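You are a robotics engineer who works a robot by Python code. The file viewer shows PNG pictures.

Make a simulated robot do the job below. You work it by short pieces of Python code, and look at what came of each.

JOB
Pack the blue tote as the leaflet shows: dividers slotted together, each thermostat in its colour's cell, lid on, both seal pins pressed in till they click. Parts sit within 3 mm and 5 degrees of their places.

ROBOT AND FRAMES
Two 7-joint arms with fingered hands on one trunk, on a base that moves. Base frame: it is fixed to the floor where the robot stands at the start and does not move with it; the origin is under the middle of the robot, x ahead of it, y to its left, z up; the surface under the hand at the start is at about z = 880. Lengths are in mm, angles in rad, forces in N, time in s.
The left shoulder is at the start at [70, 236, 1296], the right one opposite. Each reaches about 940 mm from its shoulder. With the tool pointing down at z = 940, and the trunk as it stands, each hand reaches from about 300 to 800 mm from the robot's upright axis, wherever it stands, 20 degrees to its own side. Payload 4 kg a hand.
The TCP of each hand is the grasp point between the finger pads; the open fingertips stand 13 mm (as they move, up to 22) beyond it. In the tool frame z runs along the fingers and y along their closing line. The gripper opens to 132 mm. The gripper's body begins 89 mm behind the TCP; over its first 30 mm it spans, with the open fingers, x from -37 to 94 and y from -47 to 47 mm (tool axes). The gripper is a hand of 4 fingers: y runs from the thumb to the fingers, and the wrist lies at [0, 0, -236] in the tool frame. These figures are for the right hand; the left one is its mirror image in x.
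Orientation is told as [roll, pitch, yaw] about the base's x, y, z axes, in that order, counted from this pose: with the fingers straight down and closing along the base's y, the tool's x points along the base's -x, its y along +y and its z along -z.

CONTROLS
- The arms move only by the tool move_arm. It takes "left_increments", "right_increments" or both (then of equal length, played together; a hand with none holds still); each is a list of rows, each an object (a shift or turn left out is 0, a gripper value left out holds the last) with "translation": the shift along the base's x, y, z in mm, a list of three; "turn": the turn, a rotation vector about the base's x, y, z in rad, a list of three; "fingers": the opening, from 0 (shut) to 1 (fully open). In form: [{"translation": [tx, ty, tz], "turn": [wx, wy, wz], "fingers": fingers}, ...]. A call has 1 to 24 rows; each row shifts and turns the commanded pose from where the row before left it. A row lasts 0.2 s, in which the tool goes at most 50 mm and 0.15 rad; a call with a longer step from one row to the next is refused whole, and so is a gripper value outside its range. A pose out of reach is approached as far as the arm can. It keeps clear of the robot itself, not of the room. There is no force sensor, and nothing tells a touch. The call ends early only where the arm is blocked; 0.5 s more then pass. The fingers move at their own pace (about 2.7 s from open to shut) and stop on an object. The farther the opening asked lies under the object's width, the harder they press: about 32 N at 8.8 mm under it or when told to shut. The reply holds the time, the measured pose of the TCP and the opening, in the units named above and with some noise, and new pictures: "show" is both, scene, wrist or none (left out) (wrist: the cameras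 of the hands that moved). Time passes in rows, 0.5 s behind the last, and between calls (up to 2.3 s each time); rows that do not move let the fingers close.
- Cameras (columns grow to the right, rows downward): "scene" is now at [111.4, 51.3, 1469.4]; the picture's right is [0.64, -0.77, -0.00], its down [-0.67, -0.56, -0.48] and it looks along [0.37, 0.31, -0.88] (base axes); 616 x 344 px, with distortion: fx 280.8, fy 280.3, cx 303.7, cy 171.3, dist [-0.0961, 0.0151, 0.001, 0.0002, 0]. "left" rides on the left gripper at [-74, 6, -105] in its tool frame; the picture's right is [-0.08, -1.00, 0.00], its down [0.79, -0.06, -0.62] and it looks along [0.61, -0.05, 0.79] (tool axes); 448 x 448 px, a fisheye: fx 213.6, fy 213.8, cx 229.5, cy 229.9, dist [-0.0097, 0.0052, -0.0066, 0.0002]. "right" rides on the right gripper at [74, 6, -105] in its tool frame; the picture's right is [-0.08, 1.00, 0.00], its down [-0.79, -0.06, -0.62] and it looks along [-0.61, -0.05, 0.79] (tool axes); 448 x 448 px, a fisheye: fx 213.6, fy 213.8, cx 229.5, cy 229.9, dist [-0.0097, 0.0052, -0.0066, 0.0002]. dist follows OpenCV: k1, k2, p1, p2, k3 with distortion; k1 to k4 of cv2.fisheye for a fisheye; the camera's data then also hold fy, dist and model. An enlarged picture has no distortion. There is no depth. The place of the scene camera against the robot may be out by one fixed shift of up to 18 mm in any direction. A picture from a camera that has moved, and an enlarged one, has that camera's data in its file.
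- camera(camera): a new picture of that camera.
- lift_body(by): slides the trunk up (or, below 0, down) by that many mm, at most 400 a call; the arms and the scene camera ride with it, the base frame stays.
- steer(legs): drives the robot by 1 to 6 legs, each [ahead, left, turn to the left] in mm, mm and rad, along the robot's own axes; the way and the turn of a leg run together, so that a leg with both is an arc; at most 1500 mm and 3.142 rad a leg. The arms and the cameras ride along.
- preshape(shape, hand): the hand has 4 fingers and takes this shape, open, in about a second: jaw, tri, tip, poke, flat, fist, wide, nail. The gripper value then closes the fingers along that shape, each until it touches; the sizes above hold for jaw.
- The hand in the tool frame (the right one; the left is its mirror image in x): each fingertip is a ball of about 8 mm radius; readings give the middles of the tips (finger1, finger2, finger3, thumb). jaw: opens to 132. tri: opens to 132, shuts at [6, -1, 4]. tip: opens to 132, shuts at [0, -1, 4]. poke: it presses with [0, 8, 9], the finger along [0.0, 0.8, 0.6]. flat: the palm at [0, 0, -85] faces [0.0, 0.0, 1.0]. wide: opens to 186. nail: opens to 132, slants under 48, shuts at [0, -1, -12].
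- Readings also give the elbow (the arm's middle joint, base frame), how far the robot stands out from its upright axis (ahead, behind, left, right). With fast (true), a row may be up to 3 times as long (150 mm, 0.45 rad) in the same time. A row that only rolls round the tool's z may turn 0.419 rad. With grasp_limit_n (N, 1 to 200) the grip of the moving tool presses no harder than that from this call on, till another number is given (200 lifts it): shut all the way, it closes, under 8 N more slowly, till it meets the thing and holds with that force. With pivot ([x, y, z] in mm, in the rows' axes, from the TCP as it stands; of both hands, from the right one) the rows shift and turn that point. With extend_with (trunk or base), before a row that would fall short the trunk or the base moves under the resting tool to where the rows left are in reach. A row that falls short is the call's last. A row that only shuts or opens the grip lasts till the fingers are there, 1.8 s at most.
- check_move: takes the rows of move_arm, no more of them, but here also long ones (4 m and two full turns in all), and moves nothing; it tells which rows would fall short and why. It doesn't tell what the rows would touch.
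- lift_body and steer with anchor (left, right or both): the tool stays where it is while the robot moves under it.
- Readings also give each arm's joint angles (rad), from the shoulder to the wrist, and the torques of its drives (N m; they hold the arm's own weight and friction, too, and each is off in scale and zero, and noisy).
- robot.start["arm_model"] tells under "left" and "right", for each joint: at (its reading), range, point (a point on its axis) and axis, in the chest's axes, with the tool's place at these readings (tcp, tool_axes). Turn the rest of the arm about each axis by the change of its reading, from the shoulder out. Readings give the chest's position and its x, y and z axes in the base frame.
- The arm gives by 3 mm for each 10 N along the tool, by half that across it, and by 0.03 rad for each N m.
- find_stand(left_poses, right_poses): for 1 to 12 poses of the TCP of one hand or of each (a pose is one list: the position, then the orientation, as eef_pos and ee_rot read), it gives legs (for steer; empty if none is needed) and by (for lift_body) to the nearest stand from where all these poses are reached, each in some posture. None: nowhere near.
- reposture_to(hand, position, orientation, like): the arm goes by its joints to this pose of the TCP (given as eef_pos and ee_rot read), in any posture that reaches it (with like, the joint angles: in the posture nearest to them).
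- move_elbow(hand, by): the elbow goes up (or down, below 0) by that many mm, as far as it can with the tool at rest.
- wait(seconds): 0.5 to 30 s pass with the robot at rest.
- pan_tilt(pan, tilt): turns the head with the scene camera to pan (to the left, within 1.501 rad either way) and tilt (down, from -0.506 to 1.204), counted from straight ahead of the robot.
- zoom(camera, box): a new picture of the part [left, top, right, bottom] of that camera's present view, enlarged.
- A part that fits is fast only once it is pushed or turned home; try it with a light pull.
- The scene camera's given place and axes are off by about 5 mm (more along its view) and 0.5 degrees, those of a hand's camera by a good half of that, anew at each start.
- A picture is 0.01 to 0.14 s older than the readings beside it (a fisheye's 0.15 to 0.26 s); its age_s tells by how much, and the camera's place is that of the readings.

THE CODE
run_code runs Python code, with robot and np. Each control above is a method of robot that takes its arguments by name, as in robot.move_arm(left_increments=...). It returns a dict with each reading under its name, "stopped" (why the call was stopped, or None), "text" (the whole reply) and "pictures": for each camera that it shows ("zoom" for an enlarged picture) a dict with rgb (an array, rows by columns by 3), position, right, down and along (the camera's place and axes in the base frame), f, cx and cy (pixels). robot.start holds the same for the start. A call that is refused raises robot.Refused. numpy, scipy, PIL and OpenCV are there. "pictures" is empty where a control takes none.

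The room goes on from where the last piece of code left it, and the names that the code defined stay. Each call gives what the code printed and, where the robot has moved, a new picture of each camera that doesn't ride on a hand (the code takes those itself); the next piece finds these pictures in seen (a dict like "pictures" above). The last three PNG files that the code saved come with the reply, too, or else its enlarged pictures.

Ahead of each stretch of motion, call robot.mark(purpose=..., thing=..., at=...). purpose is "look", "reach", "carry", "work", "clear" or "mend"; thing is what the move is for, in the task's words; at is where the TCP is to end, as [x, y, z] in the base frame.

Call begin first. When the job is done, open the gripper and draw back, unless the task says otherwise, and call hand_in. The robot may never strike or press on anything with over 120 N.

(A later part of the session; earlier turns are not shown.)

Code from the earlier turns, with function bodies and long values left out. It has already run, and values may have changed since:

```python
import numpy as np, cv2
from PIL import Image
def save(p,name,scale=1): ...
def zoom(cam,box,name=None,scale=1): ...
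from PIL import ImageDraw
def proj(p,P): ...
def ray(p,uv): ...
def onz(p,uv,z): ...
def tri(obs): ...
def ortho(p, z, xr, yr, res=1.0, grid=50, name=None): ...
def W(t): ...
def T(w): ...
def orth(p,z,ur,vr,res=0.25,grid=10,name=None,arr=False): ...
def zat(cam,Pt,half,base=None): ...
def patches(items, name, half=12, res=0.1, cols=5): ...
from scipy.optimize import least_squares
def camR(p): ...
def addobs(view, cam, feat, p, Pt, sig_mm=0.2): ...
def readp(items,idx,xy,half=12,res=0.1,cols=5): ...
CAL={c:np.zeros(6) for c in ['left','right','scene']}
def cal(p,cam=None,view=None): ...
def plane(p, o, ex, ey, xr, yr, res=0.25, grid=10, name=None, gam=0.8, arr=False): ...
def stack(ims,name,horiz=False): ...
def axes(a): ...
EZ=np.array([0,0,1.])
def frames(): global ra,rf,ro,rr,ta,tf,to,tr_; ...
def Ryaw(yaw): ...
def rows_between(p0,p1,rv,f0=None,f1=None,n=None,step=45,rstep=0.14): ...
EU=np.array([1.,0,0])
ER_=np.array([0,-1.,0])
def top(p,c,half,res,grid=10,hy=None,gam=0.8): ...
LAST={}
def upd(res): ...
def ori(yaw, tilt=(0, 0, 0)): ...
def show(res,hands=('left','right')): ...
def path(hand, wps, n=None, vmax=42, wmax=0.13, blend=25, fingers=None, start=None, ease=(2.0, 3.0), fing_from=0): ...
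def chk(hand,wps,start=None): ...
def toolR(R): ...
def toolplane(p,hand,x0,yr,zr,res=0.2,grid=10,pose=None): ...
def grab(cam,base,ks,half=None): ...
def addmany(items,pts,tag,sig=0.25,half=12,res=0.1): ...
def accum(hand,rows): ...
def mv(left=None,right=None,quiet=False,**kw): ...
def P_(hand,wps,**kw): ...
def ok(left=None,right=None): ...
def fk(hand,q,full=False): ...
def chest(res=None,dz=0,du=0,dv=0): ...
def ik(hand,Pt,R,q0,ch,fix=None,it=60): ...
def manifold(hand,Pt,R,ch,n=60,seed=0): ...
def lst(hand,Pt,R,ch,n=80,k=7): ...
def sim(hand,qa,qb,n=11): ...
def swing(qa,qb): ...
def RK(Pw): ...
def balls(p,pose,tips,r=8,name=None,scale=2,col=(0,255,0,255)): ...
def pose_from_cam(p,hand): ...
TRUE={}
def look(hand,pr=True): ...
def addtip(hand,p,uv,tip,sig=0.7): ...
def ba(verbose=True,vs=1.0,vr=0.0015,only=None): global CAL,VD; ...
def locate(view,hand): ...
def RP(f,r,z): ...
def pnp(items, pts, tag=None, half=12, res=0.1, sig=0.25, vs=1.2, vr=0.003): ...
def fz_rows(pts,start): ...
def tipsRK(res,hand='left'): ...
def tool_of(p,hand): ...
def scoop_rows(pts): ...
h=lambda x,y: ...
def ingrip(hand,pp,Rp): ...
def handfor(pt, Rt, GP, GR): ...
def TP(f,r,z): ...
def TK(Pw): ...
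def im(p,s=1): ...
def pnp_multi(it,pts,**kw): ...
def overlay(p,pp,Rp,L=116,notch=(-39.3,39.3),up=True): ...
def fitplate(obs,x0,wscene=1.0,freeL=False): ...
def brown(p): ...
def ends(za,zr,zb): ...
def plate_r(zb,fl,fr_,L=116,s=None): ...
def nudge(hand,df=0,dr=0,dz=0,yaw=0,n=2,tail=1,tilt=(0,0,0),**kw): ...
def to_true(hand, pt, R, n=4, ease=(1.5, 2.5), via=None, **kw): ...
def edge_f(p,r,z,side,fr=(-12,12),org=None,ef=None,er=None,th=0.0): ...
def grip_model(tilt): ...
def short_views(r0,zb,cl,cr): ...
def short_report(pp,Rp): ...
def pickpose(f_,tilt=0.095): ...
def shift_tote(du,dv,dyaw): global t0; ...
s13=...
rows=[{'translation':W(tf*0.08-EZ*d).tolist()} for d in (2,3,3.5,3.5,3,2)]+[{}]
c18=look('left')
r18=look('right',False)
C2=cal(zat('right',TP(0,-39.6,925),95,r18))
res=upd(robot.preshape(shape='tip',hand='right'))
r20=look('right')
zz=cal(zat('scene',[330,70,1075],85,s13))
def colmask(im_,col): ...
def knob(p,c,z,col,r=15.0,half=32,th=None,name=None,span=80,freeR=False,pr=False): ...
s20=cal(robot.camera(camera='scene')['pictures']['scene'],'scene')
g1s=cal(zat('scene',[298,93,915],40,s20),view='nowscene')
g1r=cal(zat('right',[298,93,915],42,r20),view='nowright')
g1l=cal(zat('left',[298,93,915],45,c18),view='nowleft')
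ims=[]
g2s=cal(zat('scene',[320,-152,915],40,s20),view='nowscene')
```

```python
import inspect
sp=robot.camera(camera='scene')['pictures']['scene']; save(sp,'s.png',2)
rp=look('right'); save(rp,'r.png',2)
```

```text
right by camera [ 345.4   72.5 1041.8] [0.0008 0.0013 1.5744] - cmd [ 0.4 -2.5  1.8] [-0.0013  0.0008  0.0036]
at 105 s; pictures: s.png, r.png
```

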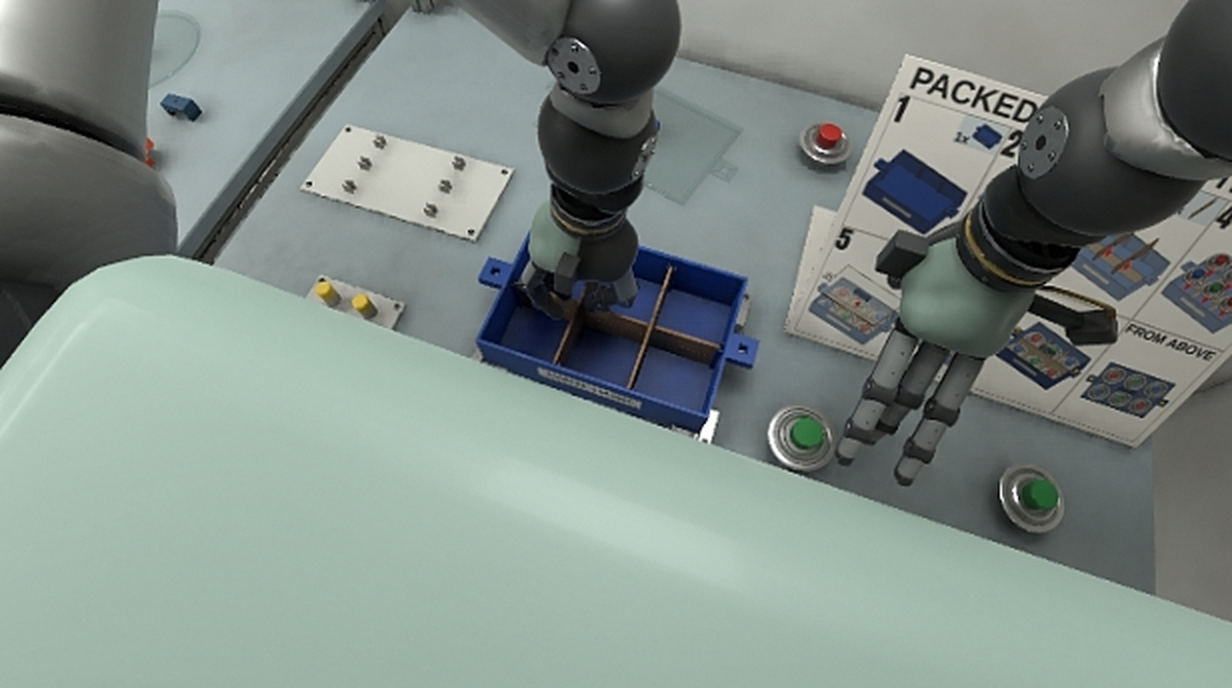

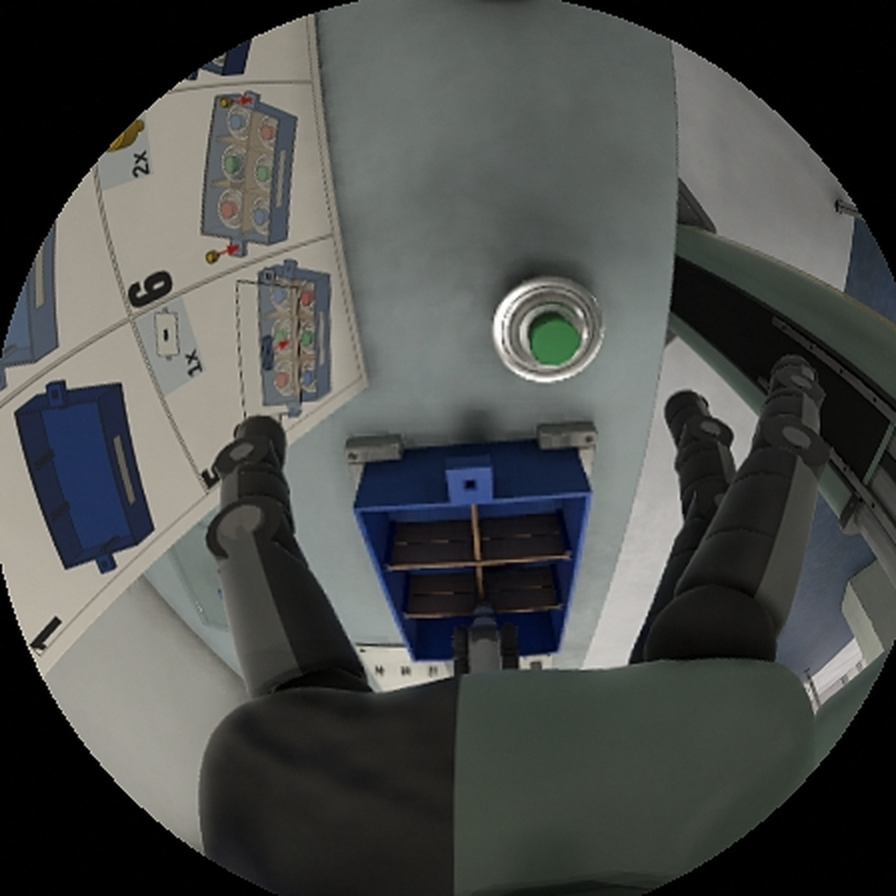

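```python
res=LAST['res']
print({k:res[k] for k in res if k not in ('text','pictures')})
rp=look('right')
zz=cal(zat('right',(297,93.3,925),45),'right',view='nowright')
g1=knob(zz,[297,93.3],925,'g',freeR=True,pr=True); knob.img.save('k.png')
YL=np.pi/2-0.245
rowsL=P_('left',[((347,353,1005),ori(0,(0.05,0,0))),((590,560,1010),ori(YL))],blend=30,fingers=45/132,fing_from=3)
rowsR=P_('right',[((297,95,965),ori(np.pi/4))],fingers=54/132,n=len(rowsL))
print(len(rowsL),len(rowsR),ok(rowsL,rowsR))
```

```text
{'stopped': None, 'clock': 104.2, 'left_eef_pos': [234.3, 436.0, 950.9], 'left_ee_rot': [0.093, 0.001, 0.289], 'left_opening': 13.6, 'left_shape': 'jaw', 'left_fingertips': [[-23.1, 14.6, 5.1], [-0.1, 14.4, 5.2], [23.4, 15.1, 4.8], [-0.5, -15.8, 4.0]], 'left_joint angles': [1.929, 0.499, -2.101, 2.342, -1.196, 0.007, -1.375], 'left_joint torques': [15.03, -2.42, 5.07, -1.08, -0.37, 0.24, 0.09], 'left_elbow': [185.7, 654.5, 1391.9], 'right_eef_pos': [310.8, 165.3, 1040.3], 'right_ee_rot': [0.002, 0.0, 1.854], 'right_opening': 132.3, 'right_shape': 'tip', 'right_fingertips': [[23.0, 100.4, -9.8], [-0.5, 74.1, 5.1], [-22.4, 99.3, -9.9], [-0.1, -76.5, 4.2]], 'right_joint angles': [2.276, 0.494, -2.121, 2.407, -1.005, 0.283, 0.25], 'right_joint torques': [14.41, -0.24, 5.8, -1.7, -0.01, 0.02, -0.16], 'right_elbow': [346.1, -85.2, 1489.7], 'trunk travel left (down, up)': [-775.0, 165.0], 'robot x, y, heading': [-71.2, 181.0, 0.28], 'stands out': [461.0, 288.0, 455.0, 454.0], 'chest position': [-64.7, 186.7, 1294.6], 'chest axes': [[0.9611, 0.2763, -0.0031], [-0.2763, 0.9611, 0.0001], [0.003, 0.0008, 1.0]], 'head pan, tilt': [0.351, 1.15]}
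right by camera [ 345.4   72.5 1041.8] [0.0008 0.0013 1.5744] - cmd [ 0.4 -2.5  1.8] [-0.0013  0.0008  0.0036]
knob right [297.1  92.7 925. ] r 14.82 n 50 med res 0.03
13 13 True
at 105 s; pictures: scene, k.png
```

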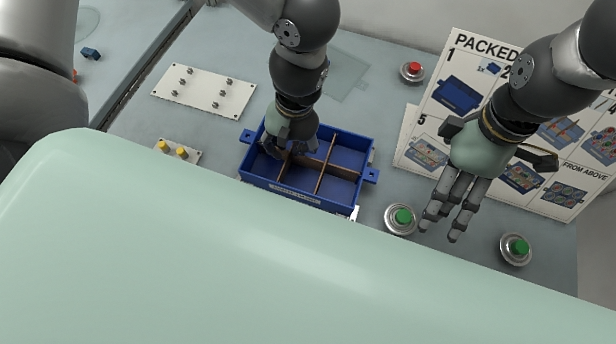

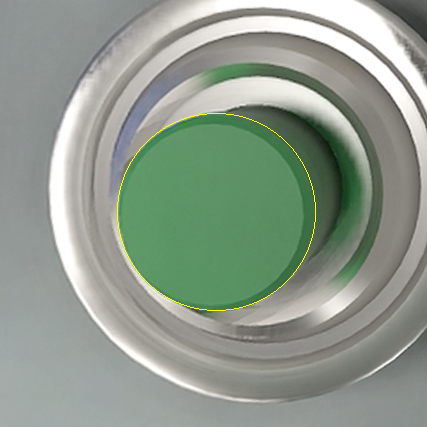

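```python
robot.mark(purpose='reach',thing='first green thermostat',at=W((297,93,925)).tolist())
res=mv(rowsL,rowsR+[{}])
print(res['right_fingertips'])
rp=look('right'); save(rp,'r.png',2)
sp=robot.camera(camera='scene')['pictures']['scene']; save(sp,'s.png',2)
lp=look('left'); save(lp,'l.png',2)
```

```text
t 108.2 stopped None
left [ 593.4  560.8 1010.7] [ 0.001 -0.     1.327] open 44.2 q [ 1.97  0.72 -2.2   1.36 -1.28  0.36 -1.21] elb [ 321.  643. 1385.]
   tips [[-23.1, 30.7, 5.0], [0.3, 31.3, 6.8], [23.2, 31.3, 5.5], [-0.8, -31.5, 4.2]] tq [20.0, -4.93, 7.02, -4.26, -0.16, 0.2, 0.05]
base [-71.2, 181.0, 0.28] chest [-65.6, 187.9, 1294.9]
   err [3.4 0.8 0.7] [0.0002 0.001  0.0012]
t 108.2 stopped None
right [296.8  93.5 966.5] [0.005 0.001 0.79 ] open 54.1 q [ 2.05  0.36 -2.14  2.48 -0.98  0.    1.2 ] elb [ 357. -135. 1437.]
   tips [[23.1, 103.0, -11.9], [0.5, 34.9, 5.3], [-22.9, 100.7, -11.0], [0.3, -37.0, 3.5]] tq [14.66, 1.14, 5.6, 0.31, 0.04, -0.03, -0.14]
base [-71.2, 181.0, 0.28] chest [-65.6, 187.9, 1294.9]
   err [-0.2 -1.5  1.5] [0.0028 0.0042 0.0046]
[[23.1, 103.0, -11.9], [0.5, 34.9, 5.3], [-22.9, 100.7, -11.0], [0.3, -37.0, 3.5]]
right by camera [297.8  94.3 967. ] [0.0058 0.0028 0.7916] - cmd [ 0.8 -0.7  2. ] [0.0021 0.0061 0.0062]
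left by camera [ 594.8  560.8 1011.5] [ 0.0001 -0.0007  1.3259] - cmd [4.8 0.8 1.5] [ 0.0007 -0.0001  0.0002]
at 108 s; pictures: scene, r.png, s.png, l.png
```

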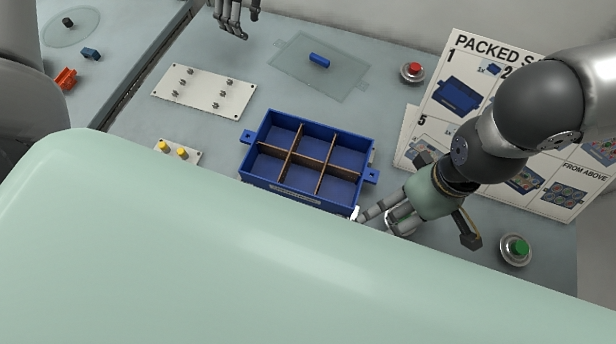

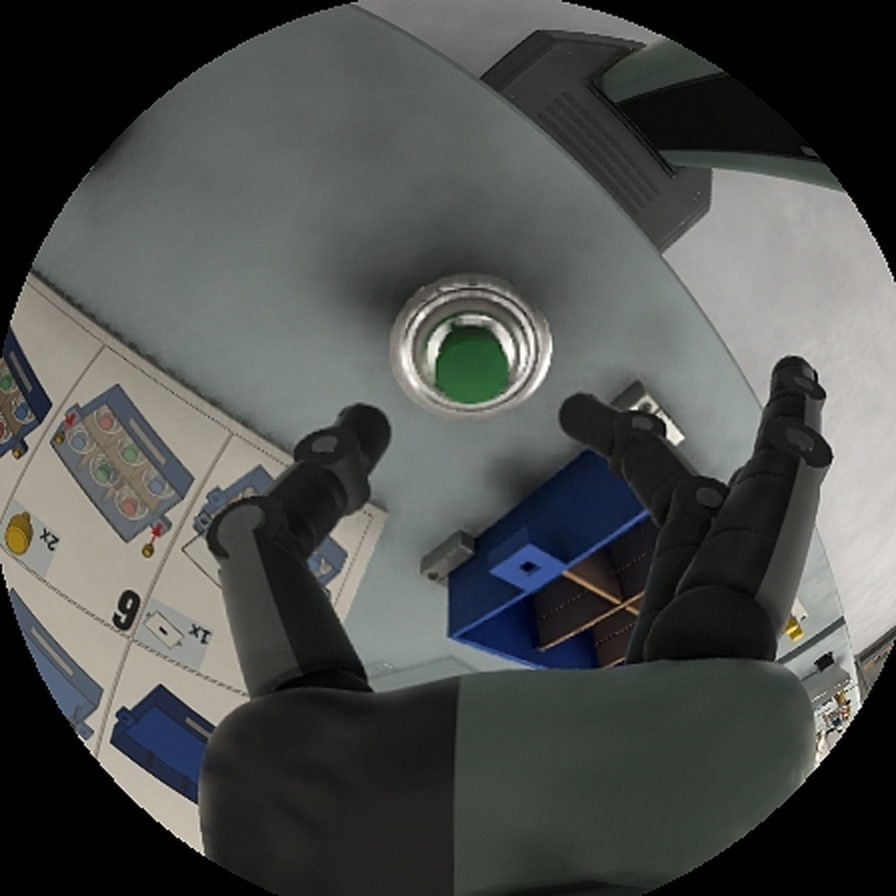

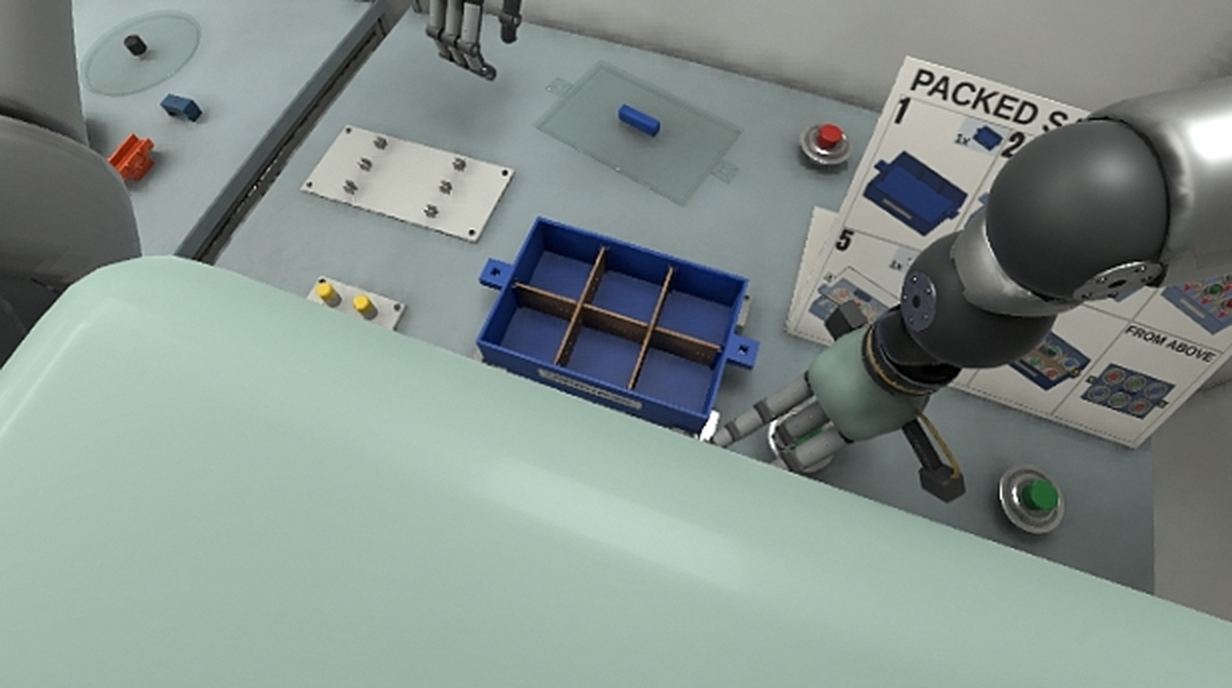

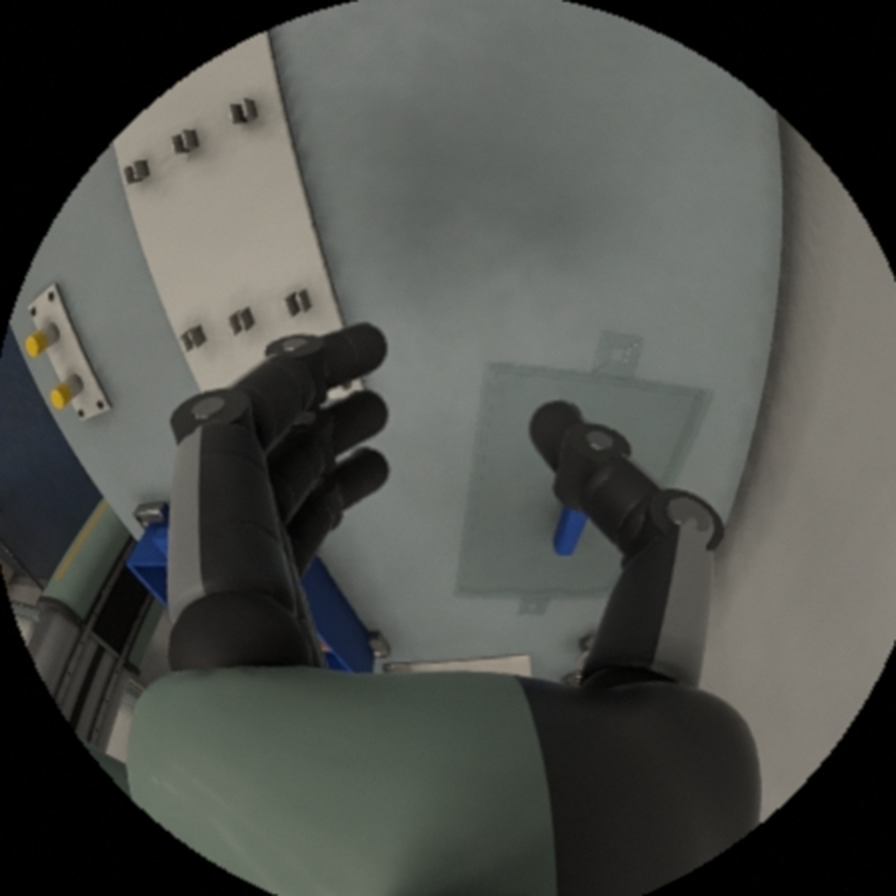

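```python
s30=robot.camera(camera='scene')['pictures']['scene']
zl30=zat('scene',(650,390,890),110,s30); zt30=zat('scene',(349,314,930),110,s30)
rp=look('right')
tips=np.array(res['right_fingertips'])
zr=cal(zat('right',T(TRUE['right'][0])+np.array([0,0,-12]),65),'right')
print(zr['rgb'].shape, zr['f'])
I=balls(zr,TRUE['right'],[tips[1],tips[3]],scale=2); I.save('b.png')
g1=knob(zr,[297,93.3],925,'g',freeR=True,pr=True); knob.img.save('k.png')
def intool(hand,pt,pose=None):
    p_,R_=pose or TRUE[hand]; return toolR(R_).T@(W(pt)-p_)
print(intool('right',g1))
print(CAL['right'])
```

```text
right by camera [297.8  94.3 967. ] [0.0058 0.0028 0.7916] - cmd [ 0.8 -0.7  2. ] [0.0021 0.0061 0.0062]
(448, 448, 3) 386.5
knob right [296.9  92.2 925. ] r 14.82 n 50 med res 0.09
[ 1.96357788 -1.11088727 41.96414637]
[-7.05284539  1.12203491 -0.84887684  3.03961191  4.98286771  1.14361121]
at 108 s; pictures: b.png, k.png
```

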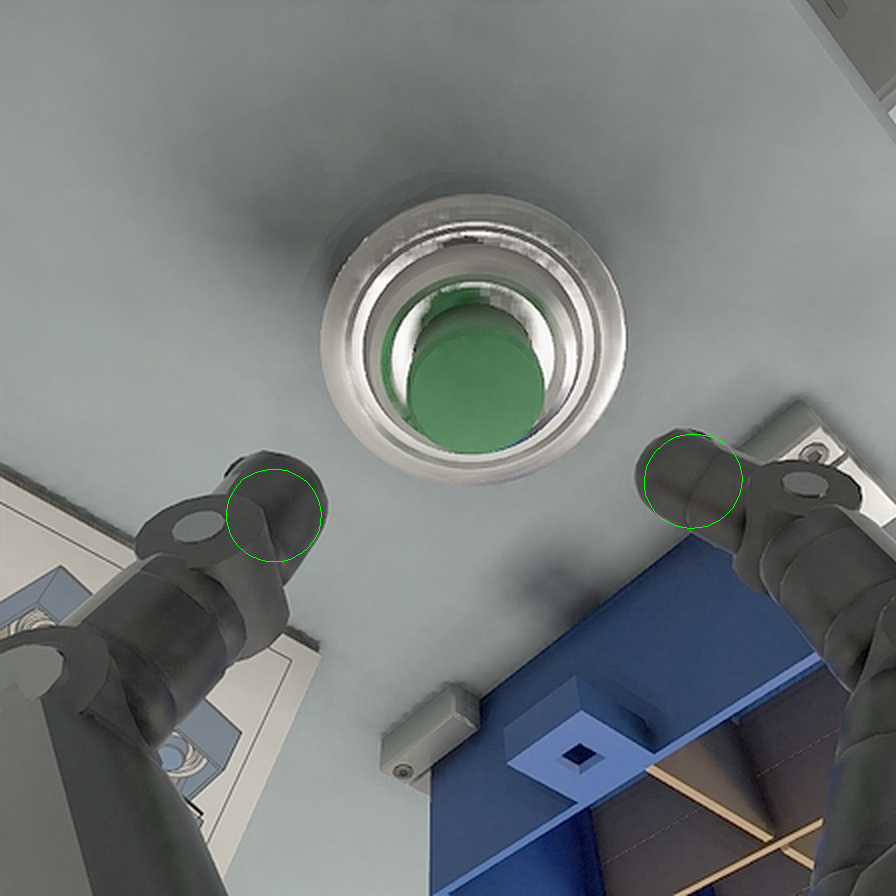

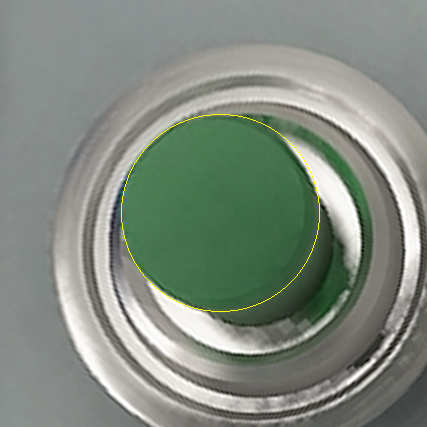

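```python
def ydir(y): return np.array([-np.sin(y),np.cos(y),0.])
def xdir(y): return np.array([-np.cos(y),-np.sin(y),0.])
tg=g1+ydir(np.pi/4)*1.0+xdir(np.pi/4)*(-0.5); tg[2]=924.5
rows=to_true('right',tg,ori(np.pi/4),n=4,fingers=42/132)+[{'fingers':0.0},{}]
res=mv(right=rows,grasp_limit_n=8)
rp=look('right')
tips=np.array(res['right_fingertips'])
zr=cal(zat('right',T(TRUE['right'][0])+np.array([0,0,0]),60),'right')
I=balls(zr,TRUE['right'],[tips[1],tips[3]],scale=2); I.save('b.png')
k_=knob(zr,g1,925,'g',span=50,pr=True); knob.img.save('k.png'); print(intool('right',k_))
```

```text
t 111.0 stopped None
right [295.3  93.3 923.6] [-0.002 -0.001  0.784] open 30.6 q [ 1.95  0.31 -2.21  2.43 -0.96 -0.13  1.18] elb [ 379. -119. 1403.]
   tips [[22.7, 93.8, -4.5], [-0.8, 21.5, 4.8], [-22.9, 92.2, -3.5], [0.1, -24.1, 3.3]] tq [14.91, 1.36, 4.73, 0.92, -0.16, -0.16, -0.16]
base [-71.2, 181.0, 0.28] chest [-64.1, 188.3, 1294.0]
   err [-0.5 -0.6  1.1] [0.0014 0.0039 0.0048]
right by camera [296.2  92.8 925. ] [-0.0044 -0.0006  0.7827] - cmd [ 0.4 -1.2  2.4] [-0.0006  0.0025  0.0035]
knob right [297.4  91.  925. ] r 15.0 n 50 med res 0.05
[ 0.44870736 -2.10433151 -0.01716384]
at 111 s; pictures: scene, b.png, k.png
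```

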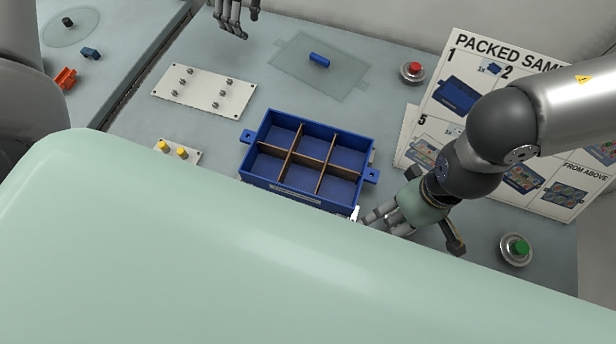

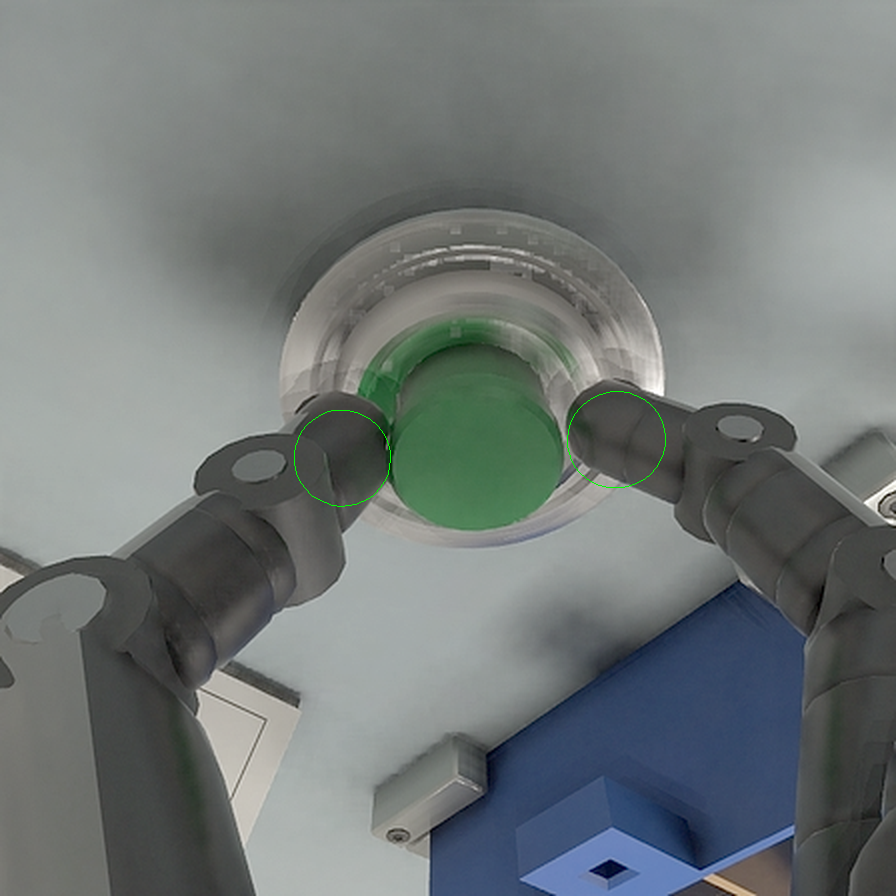

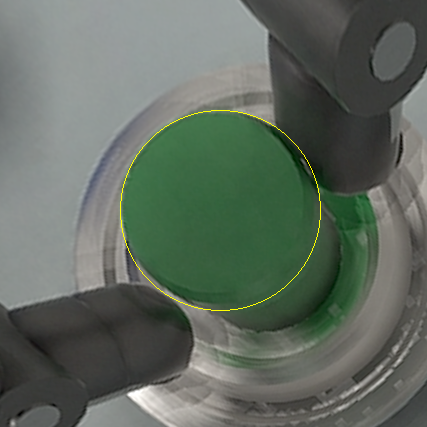

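```python
r_=robot.camera(camera='right'); print({k:v for k,v in r_.items() if k not in ('pictures',)}); print(r_['pictures']['right'].get('age_s'))
rp=look('right')
zr=cal(zat('right',T(TRUE['right'][0])+np.array([0,0,5]),65),'right')
I=balls(zr,TRUE['right'],[tips[1],tips[3]],scale=2); I.save('b.png')
# tool-frame side view on plane x=+9
M=toolR(TRUE['right'][1]); o=T(TRUE['right'][0]+M@np.array([9.,0,0]))
A=plane(zr,o,T(M[:,1]),T(-M[:,2]),(-70,70),(-20,60),0.12,grid=10,gam=0.55,name='a.png')
```

```text
{'stopped': None, 'text': 'taken', 'taken': ''}
0.21
right by camera [296.2  92.8 925. ] [-0.0044 -0.0006  0.7827] - cmd [ 0.4 -1.2  2.4] [-0.0006  0.0025  0.0035]
at 111 s; pictures: b.png, a.png
```

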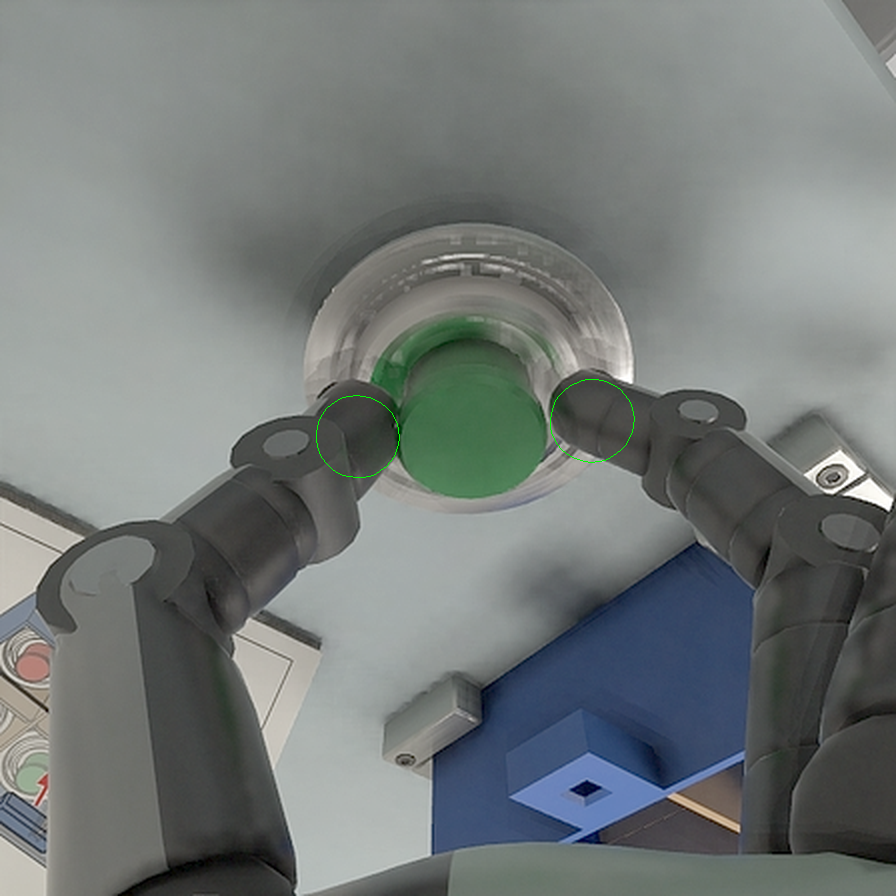

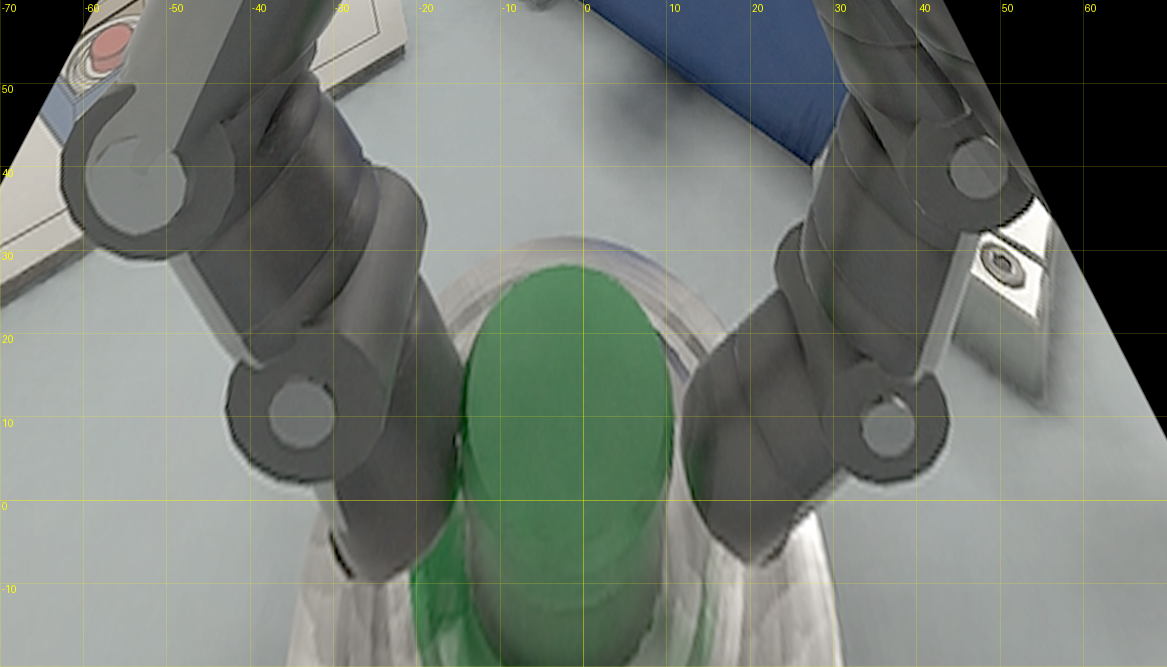

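```python
CELL={'bl':(39.4,-78.7),'bm':(39.4,0),'br':(39.4,78.7),'fl':(-39.4,-78.7),'fm':(-39.4,0),'fr':(-39.4,78.7)}
robot.mark(purpose='carry',thing='green thermostat to the back middle cell',at=W(TP(39.4,0,928.5)).tolist())
rows=[{},{'translation':[0,0,5]},{'translation':[0,0,10]},{'translation':[0,0,10]}]
res=mv(right=rows)
rp=look('right')
tips=np.array(res['right_fingertips'])
zr=cal(zat('right',T(TRUE['right'][0])+np.array([0,0,-5]),60),'right')
I=balls(zr,TRUE['right'],[tips[1],tips[3]],scale=2); I.save('b.png')
k_=knob(zr,g1,T(TRUE['right'][0])[2],'g',span=50,pr=True); print(intool('right',k_))
zs=zat('scene',T(TRUE['right'][0])+np.array([0,0,-15]),60); save(zs,'z.png',2)
```

```text
t 112.3 stopped None
right [295.7  92.5 947.2] [-0.004 -0.001  0.784] open 27.2 q [ 2.01  0.33 -2.17  2.47 -0.98 -0.06  1.21] elb [ 369. -125. 1422.]
   tips [[22.8, 92.6, -2.7], [-0.5, 20.1, 5.2], [-22.7, 91.4, -3.1], [0.4, -22.3, 3.4]] tq [14.42, 0.72, 5.5, 0.47, 0.0, 0.05, -0.2]
base [-71.2, 181.0, 0.28] chest [-64.0, 188.2, 1294.0]
   err [-0.1 -1.5 -0.3] [0.     0.0025 0.0048]
right by camera [295.3  92.  950.3] [-0.0046 -0.0016  0.7834] - cmd [-0.5 -1.9  2.8] [0.0001 0.0017 0.0043]
knob right [295.3  90.1 950.3] r 15.0 n 50 med res 0.07
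[ 1.38207972 -1.43115172  0.00423873]
at 112 s; pictures: scene, b.png, z.png
```

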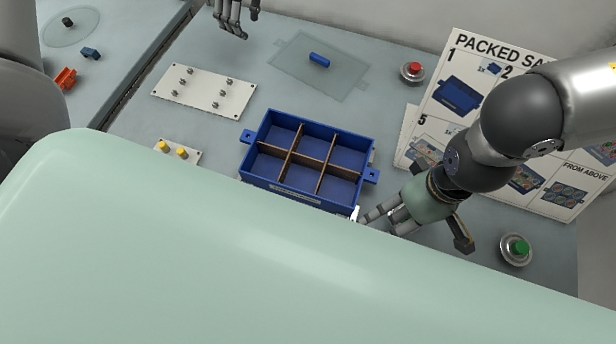

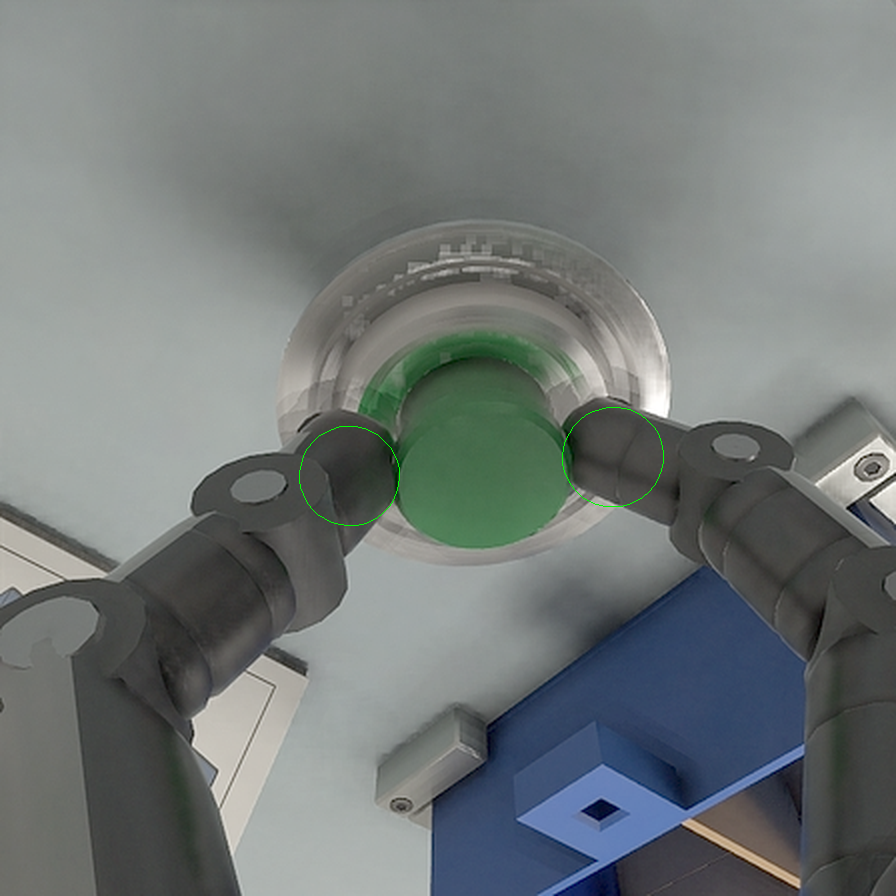

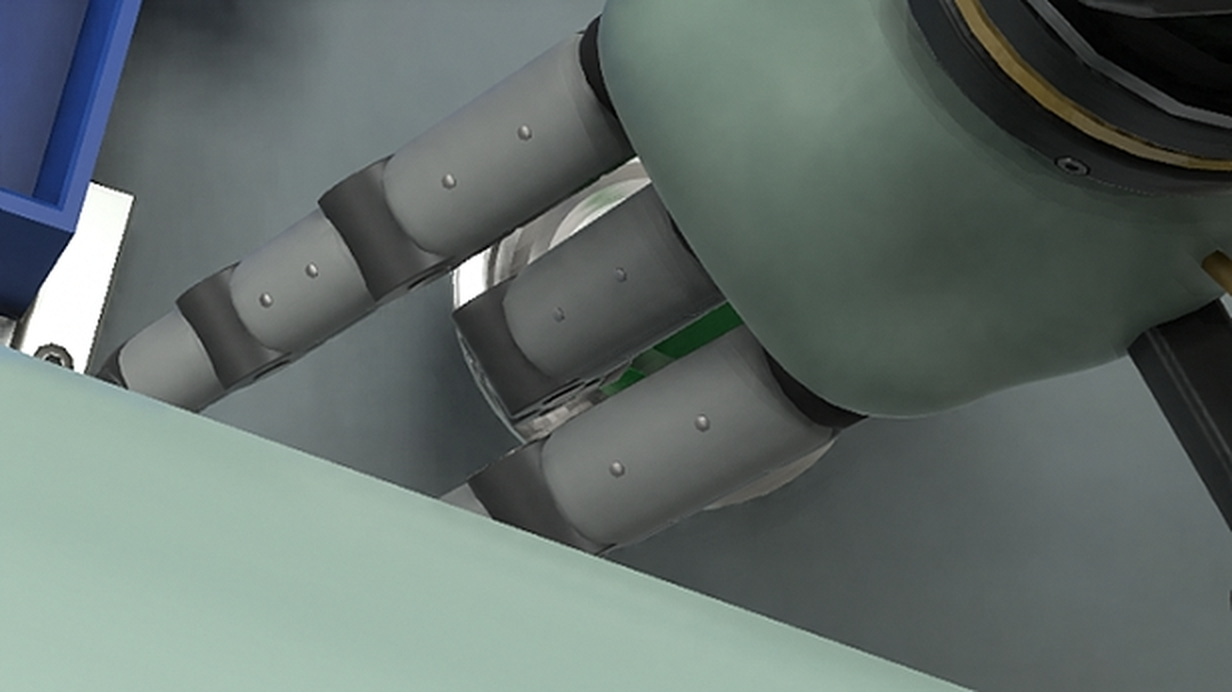

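```python
def circfit(p,o,ex,ey,R0,skip=(),win=3.0,res=0.12,freeR=True,sign=0):
    hw=R0+8
    im_,xs,ys=plane(p,o,ex,ey,(-hw,hw),(-hw,hw),res,arr=True); g=cv2.GaussianBlur(im_.astype(np.float32),(0,0),1.5)
    q=np.array([0,0,R0],float)
    for it_ in range(3):
        pts=[]
        for a in np.radians(np.arange(0,360,4)):
            if any(abs((np.degrees(a)-c_+180)%360-180)<w_ for c_,w_ in skip): continue
            w_=win if it_==0 else 1.2
            rs=np.arange(q[2]-w_,q[2]+w_,0.05); X=q[0]+rs*np.cos(a); Y=q[1]+rs*np.sin(a)
            v=cv2.remap(g,((X-xs[0])/res).astype(np.float32)[None],((ys[0]-Y)/res).astype(np.float32)[None],cv2.INTER_LINEAR)[0]
            d_=np.linalg.norm(np.gradient(v,axis=0),axis=1) if sign==0 else sign*np.gradient(v.mean(1))
            k=np.argmax(d_); pts.append([X[k],Y[k]])
        pts=np.array(pts)
        s_=least_squares(lambda x:np.r_[np.linalg.norm(pts-x[:2],axis=1)-x[2],(x[2]-R0)*(0.01 if freeR else 30)],q,loss='cauchy',f_scale=0.2); q=s_.x
    J=Image.fromarray(np.clip(255*(im_/255.)**0.7,0,255).astype(np.uint8)); d=ImageDraw.Draw(J); x,y,R_=(q[0]-xs[0])/res,(ys[0]-q[1])/res,q[2]/res
    d.ellipse([x-R_,y-R_,x+R_,y+R_],outline=(255,255,0)); circfit.img=J
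    return q,np.median(np.abs(s_.fun))
def flange(hand,p,zt=22.5):
    pos,R_=TRUE[hand]; M=toolR(R_); o=T(pos+M@np.array([0,-1.4,zt]))
    q,e=circfit(p,o,T(M[:,1]),T(M[:,0]),34.75,skip=((0,1),(-35,40),(215,40)))
    out=np.array([q[1],q[0]-1.4,zt]); print('flange in tool',out.round(2),'R',q[2].round(2),'res',round(e,2)); return out
GF=flange('right',zr); circfit.img.save('k.png')
def tilted(y,t): return ori(y,tuple(-xdir(y)*t))
def tcp_for(pt,R_,g): return T(W(pt)-toolR(R_)@g)
Rb=tilted(np.pi/4+ta,0.035)
hov=tcp_for(TP(39.4,0,968),Rb,GF); print(hov)
rows=to_true('right',hov,Rb,n=None,via=None) 
rows=path('right',[((296,100,1008),None),((hov[0]-12,hov[1]-30,1010),Rb),(hov,Rb)],start=TRUE['right'],blend=30,vmax=40)
print(len(rows),ok(right=rows))
```

```text
flange in tool [-1.65 -1.77 22.5 ] R 34.94 res 0.17
[386.48296265 314.00198339 990.54815219]
9 True
at 112 s; pictures: scene, k.png
```

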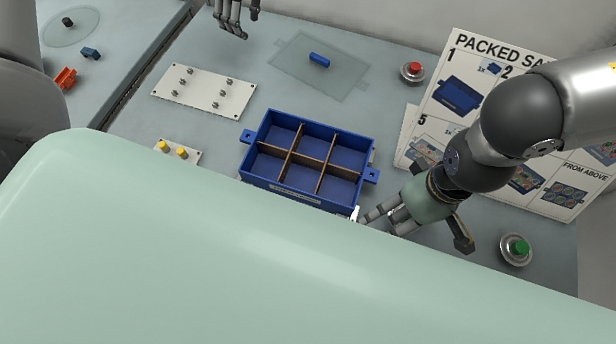

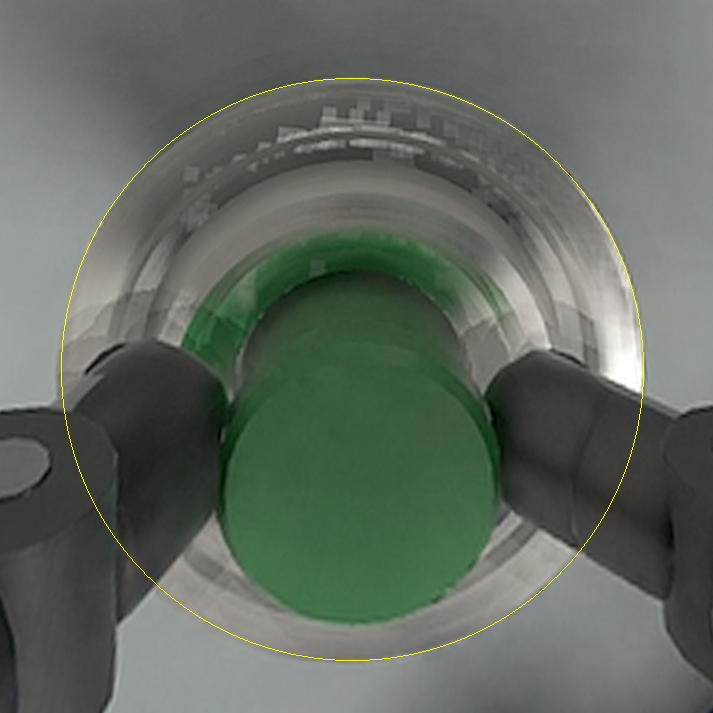

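```python
ims=[]
for zf in (900,903,906,909):
    cam_=T(zz['position']); 
    # start: where the knob axis is
    q,e=circfit(zz,np.array([297.1,92.7,zf]),ER_,EU,34.75*(cam_[2]-zf)/(cam_[2]-903),win=3.5)
    print(zf,q.round(2),round(e,2)); ims.append(circfit.img)
ims[1].save('k.png'); print(cam_, ER_, EU)
pos,R_=TRUE['right']; M=toolR(R_); print(M.T@(zr['position']-pos))
```

```text
900 [-2.76 -1.91 35.49] 0.17
903 [-1.62 -1.31 35.04] 0.15
906 [-0.44 -0.68 34.62] 0.16
909 [ 0.72 -0.07 34.2 ] 0.15
[ 346.54278789   -1.43122536 1149.093082  ] [ 0. -1.  0.] [1. 0. 0.]
[  74.38913293   -1.25951067 -106.36004415]
at 112 s; pictures: k.png
```

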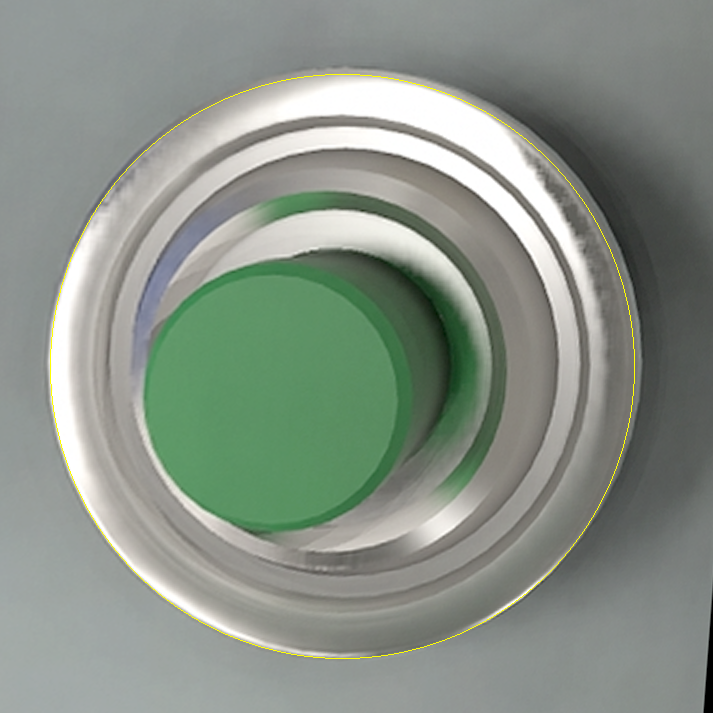

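```python
def flange(hand,p,zt=17.5):
    pos,R_=TRUE[hand]; M=toolR(R_); o=T(pos+M@np.array([0.5,-1.4,zt]))
    q,e=circfit(p,o,T(M[:,1]),T(M[:,0]),34.0,skip=((-35,40),(215,40)))
    out=np.array([q[1]+0.5,q[0]-1.4,zt]); print('flange in tool',out.round(2),'R',q[2].round(2),'res',round(e,2)); return out
GF=flange('right',zr)
hov=tcp_for(TP(39.4,0,970),Rb,GF); print(hov)
rows=path('right',[((296,100,1008),None),((hov[0]-10,hov[1]-25,1010),Rb),(hov,Rb)],start=TRUE['right'],blend=30,vmax=38)+[{},{}]
assert ok(right=rows)
res=mv(right=rows)
rp=look('right'); save(rp,'r.png',2)
zr=cal(zat('right',T(TRUE['right'][0])+np.array([0,0,-25]),85),'right'); save(zr,'z.png',2)
GF=flange('right',zr)
```

```text
flange in tool [ 1.33 -1.74 17.5 ] R 33.58 res 0.14
[388.45721678 316.23585533 987.55007667]
t 115.0 stopped None
right [388.1 317.8 984.1] [0.031 0.001 0.796] open 26.1 q [ 2.   -0.17 -2.    1.73 -0.97  0.36  1.12] elb [ 367.   47. 1427.]
   tips [[23.1, 78.2, 4.2], [-0.5, 20.1, 5.2], [-22.7, 84.4, 1.2], [0.2, -22.4, 2.4]] tq [16.72, 6.21, 7.15, -2.54, 0.2, -0.01, -0.19]
base [-71.2, 181.0, 0.28] chest [-64.7, 189.4, 1295.7]
   err [-0.9 -0.4 -0.6] [-0.0033 -0.0006  0.0011]
right by camera [389.3 318.  984.6] [0.0324 0.0002 0.7981] - cmd [ 0.3 -0.2 -0.2] [-0.0018 -0.0002  0.0032]
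flange in tool [ 1.01 -1.55 17.5 ] R 33.72 res 0.16
at 115 s; pictures: scene, r.png, z.png
```

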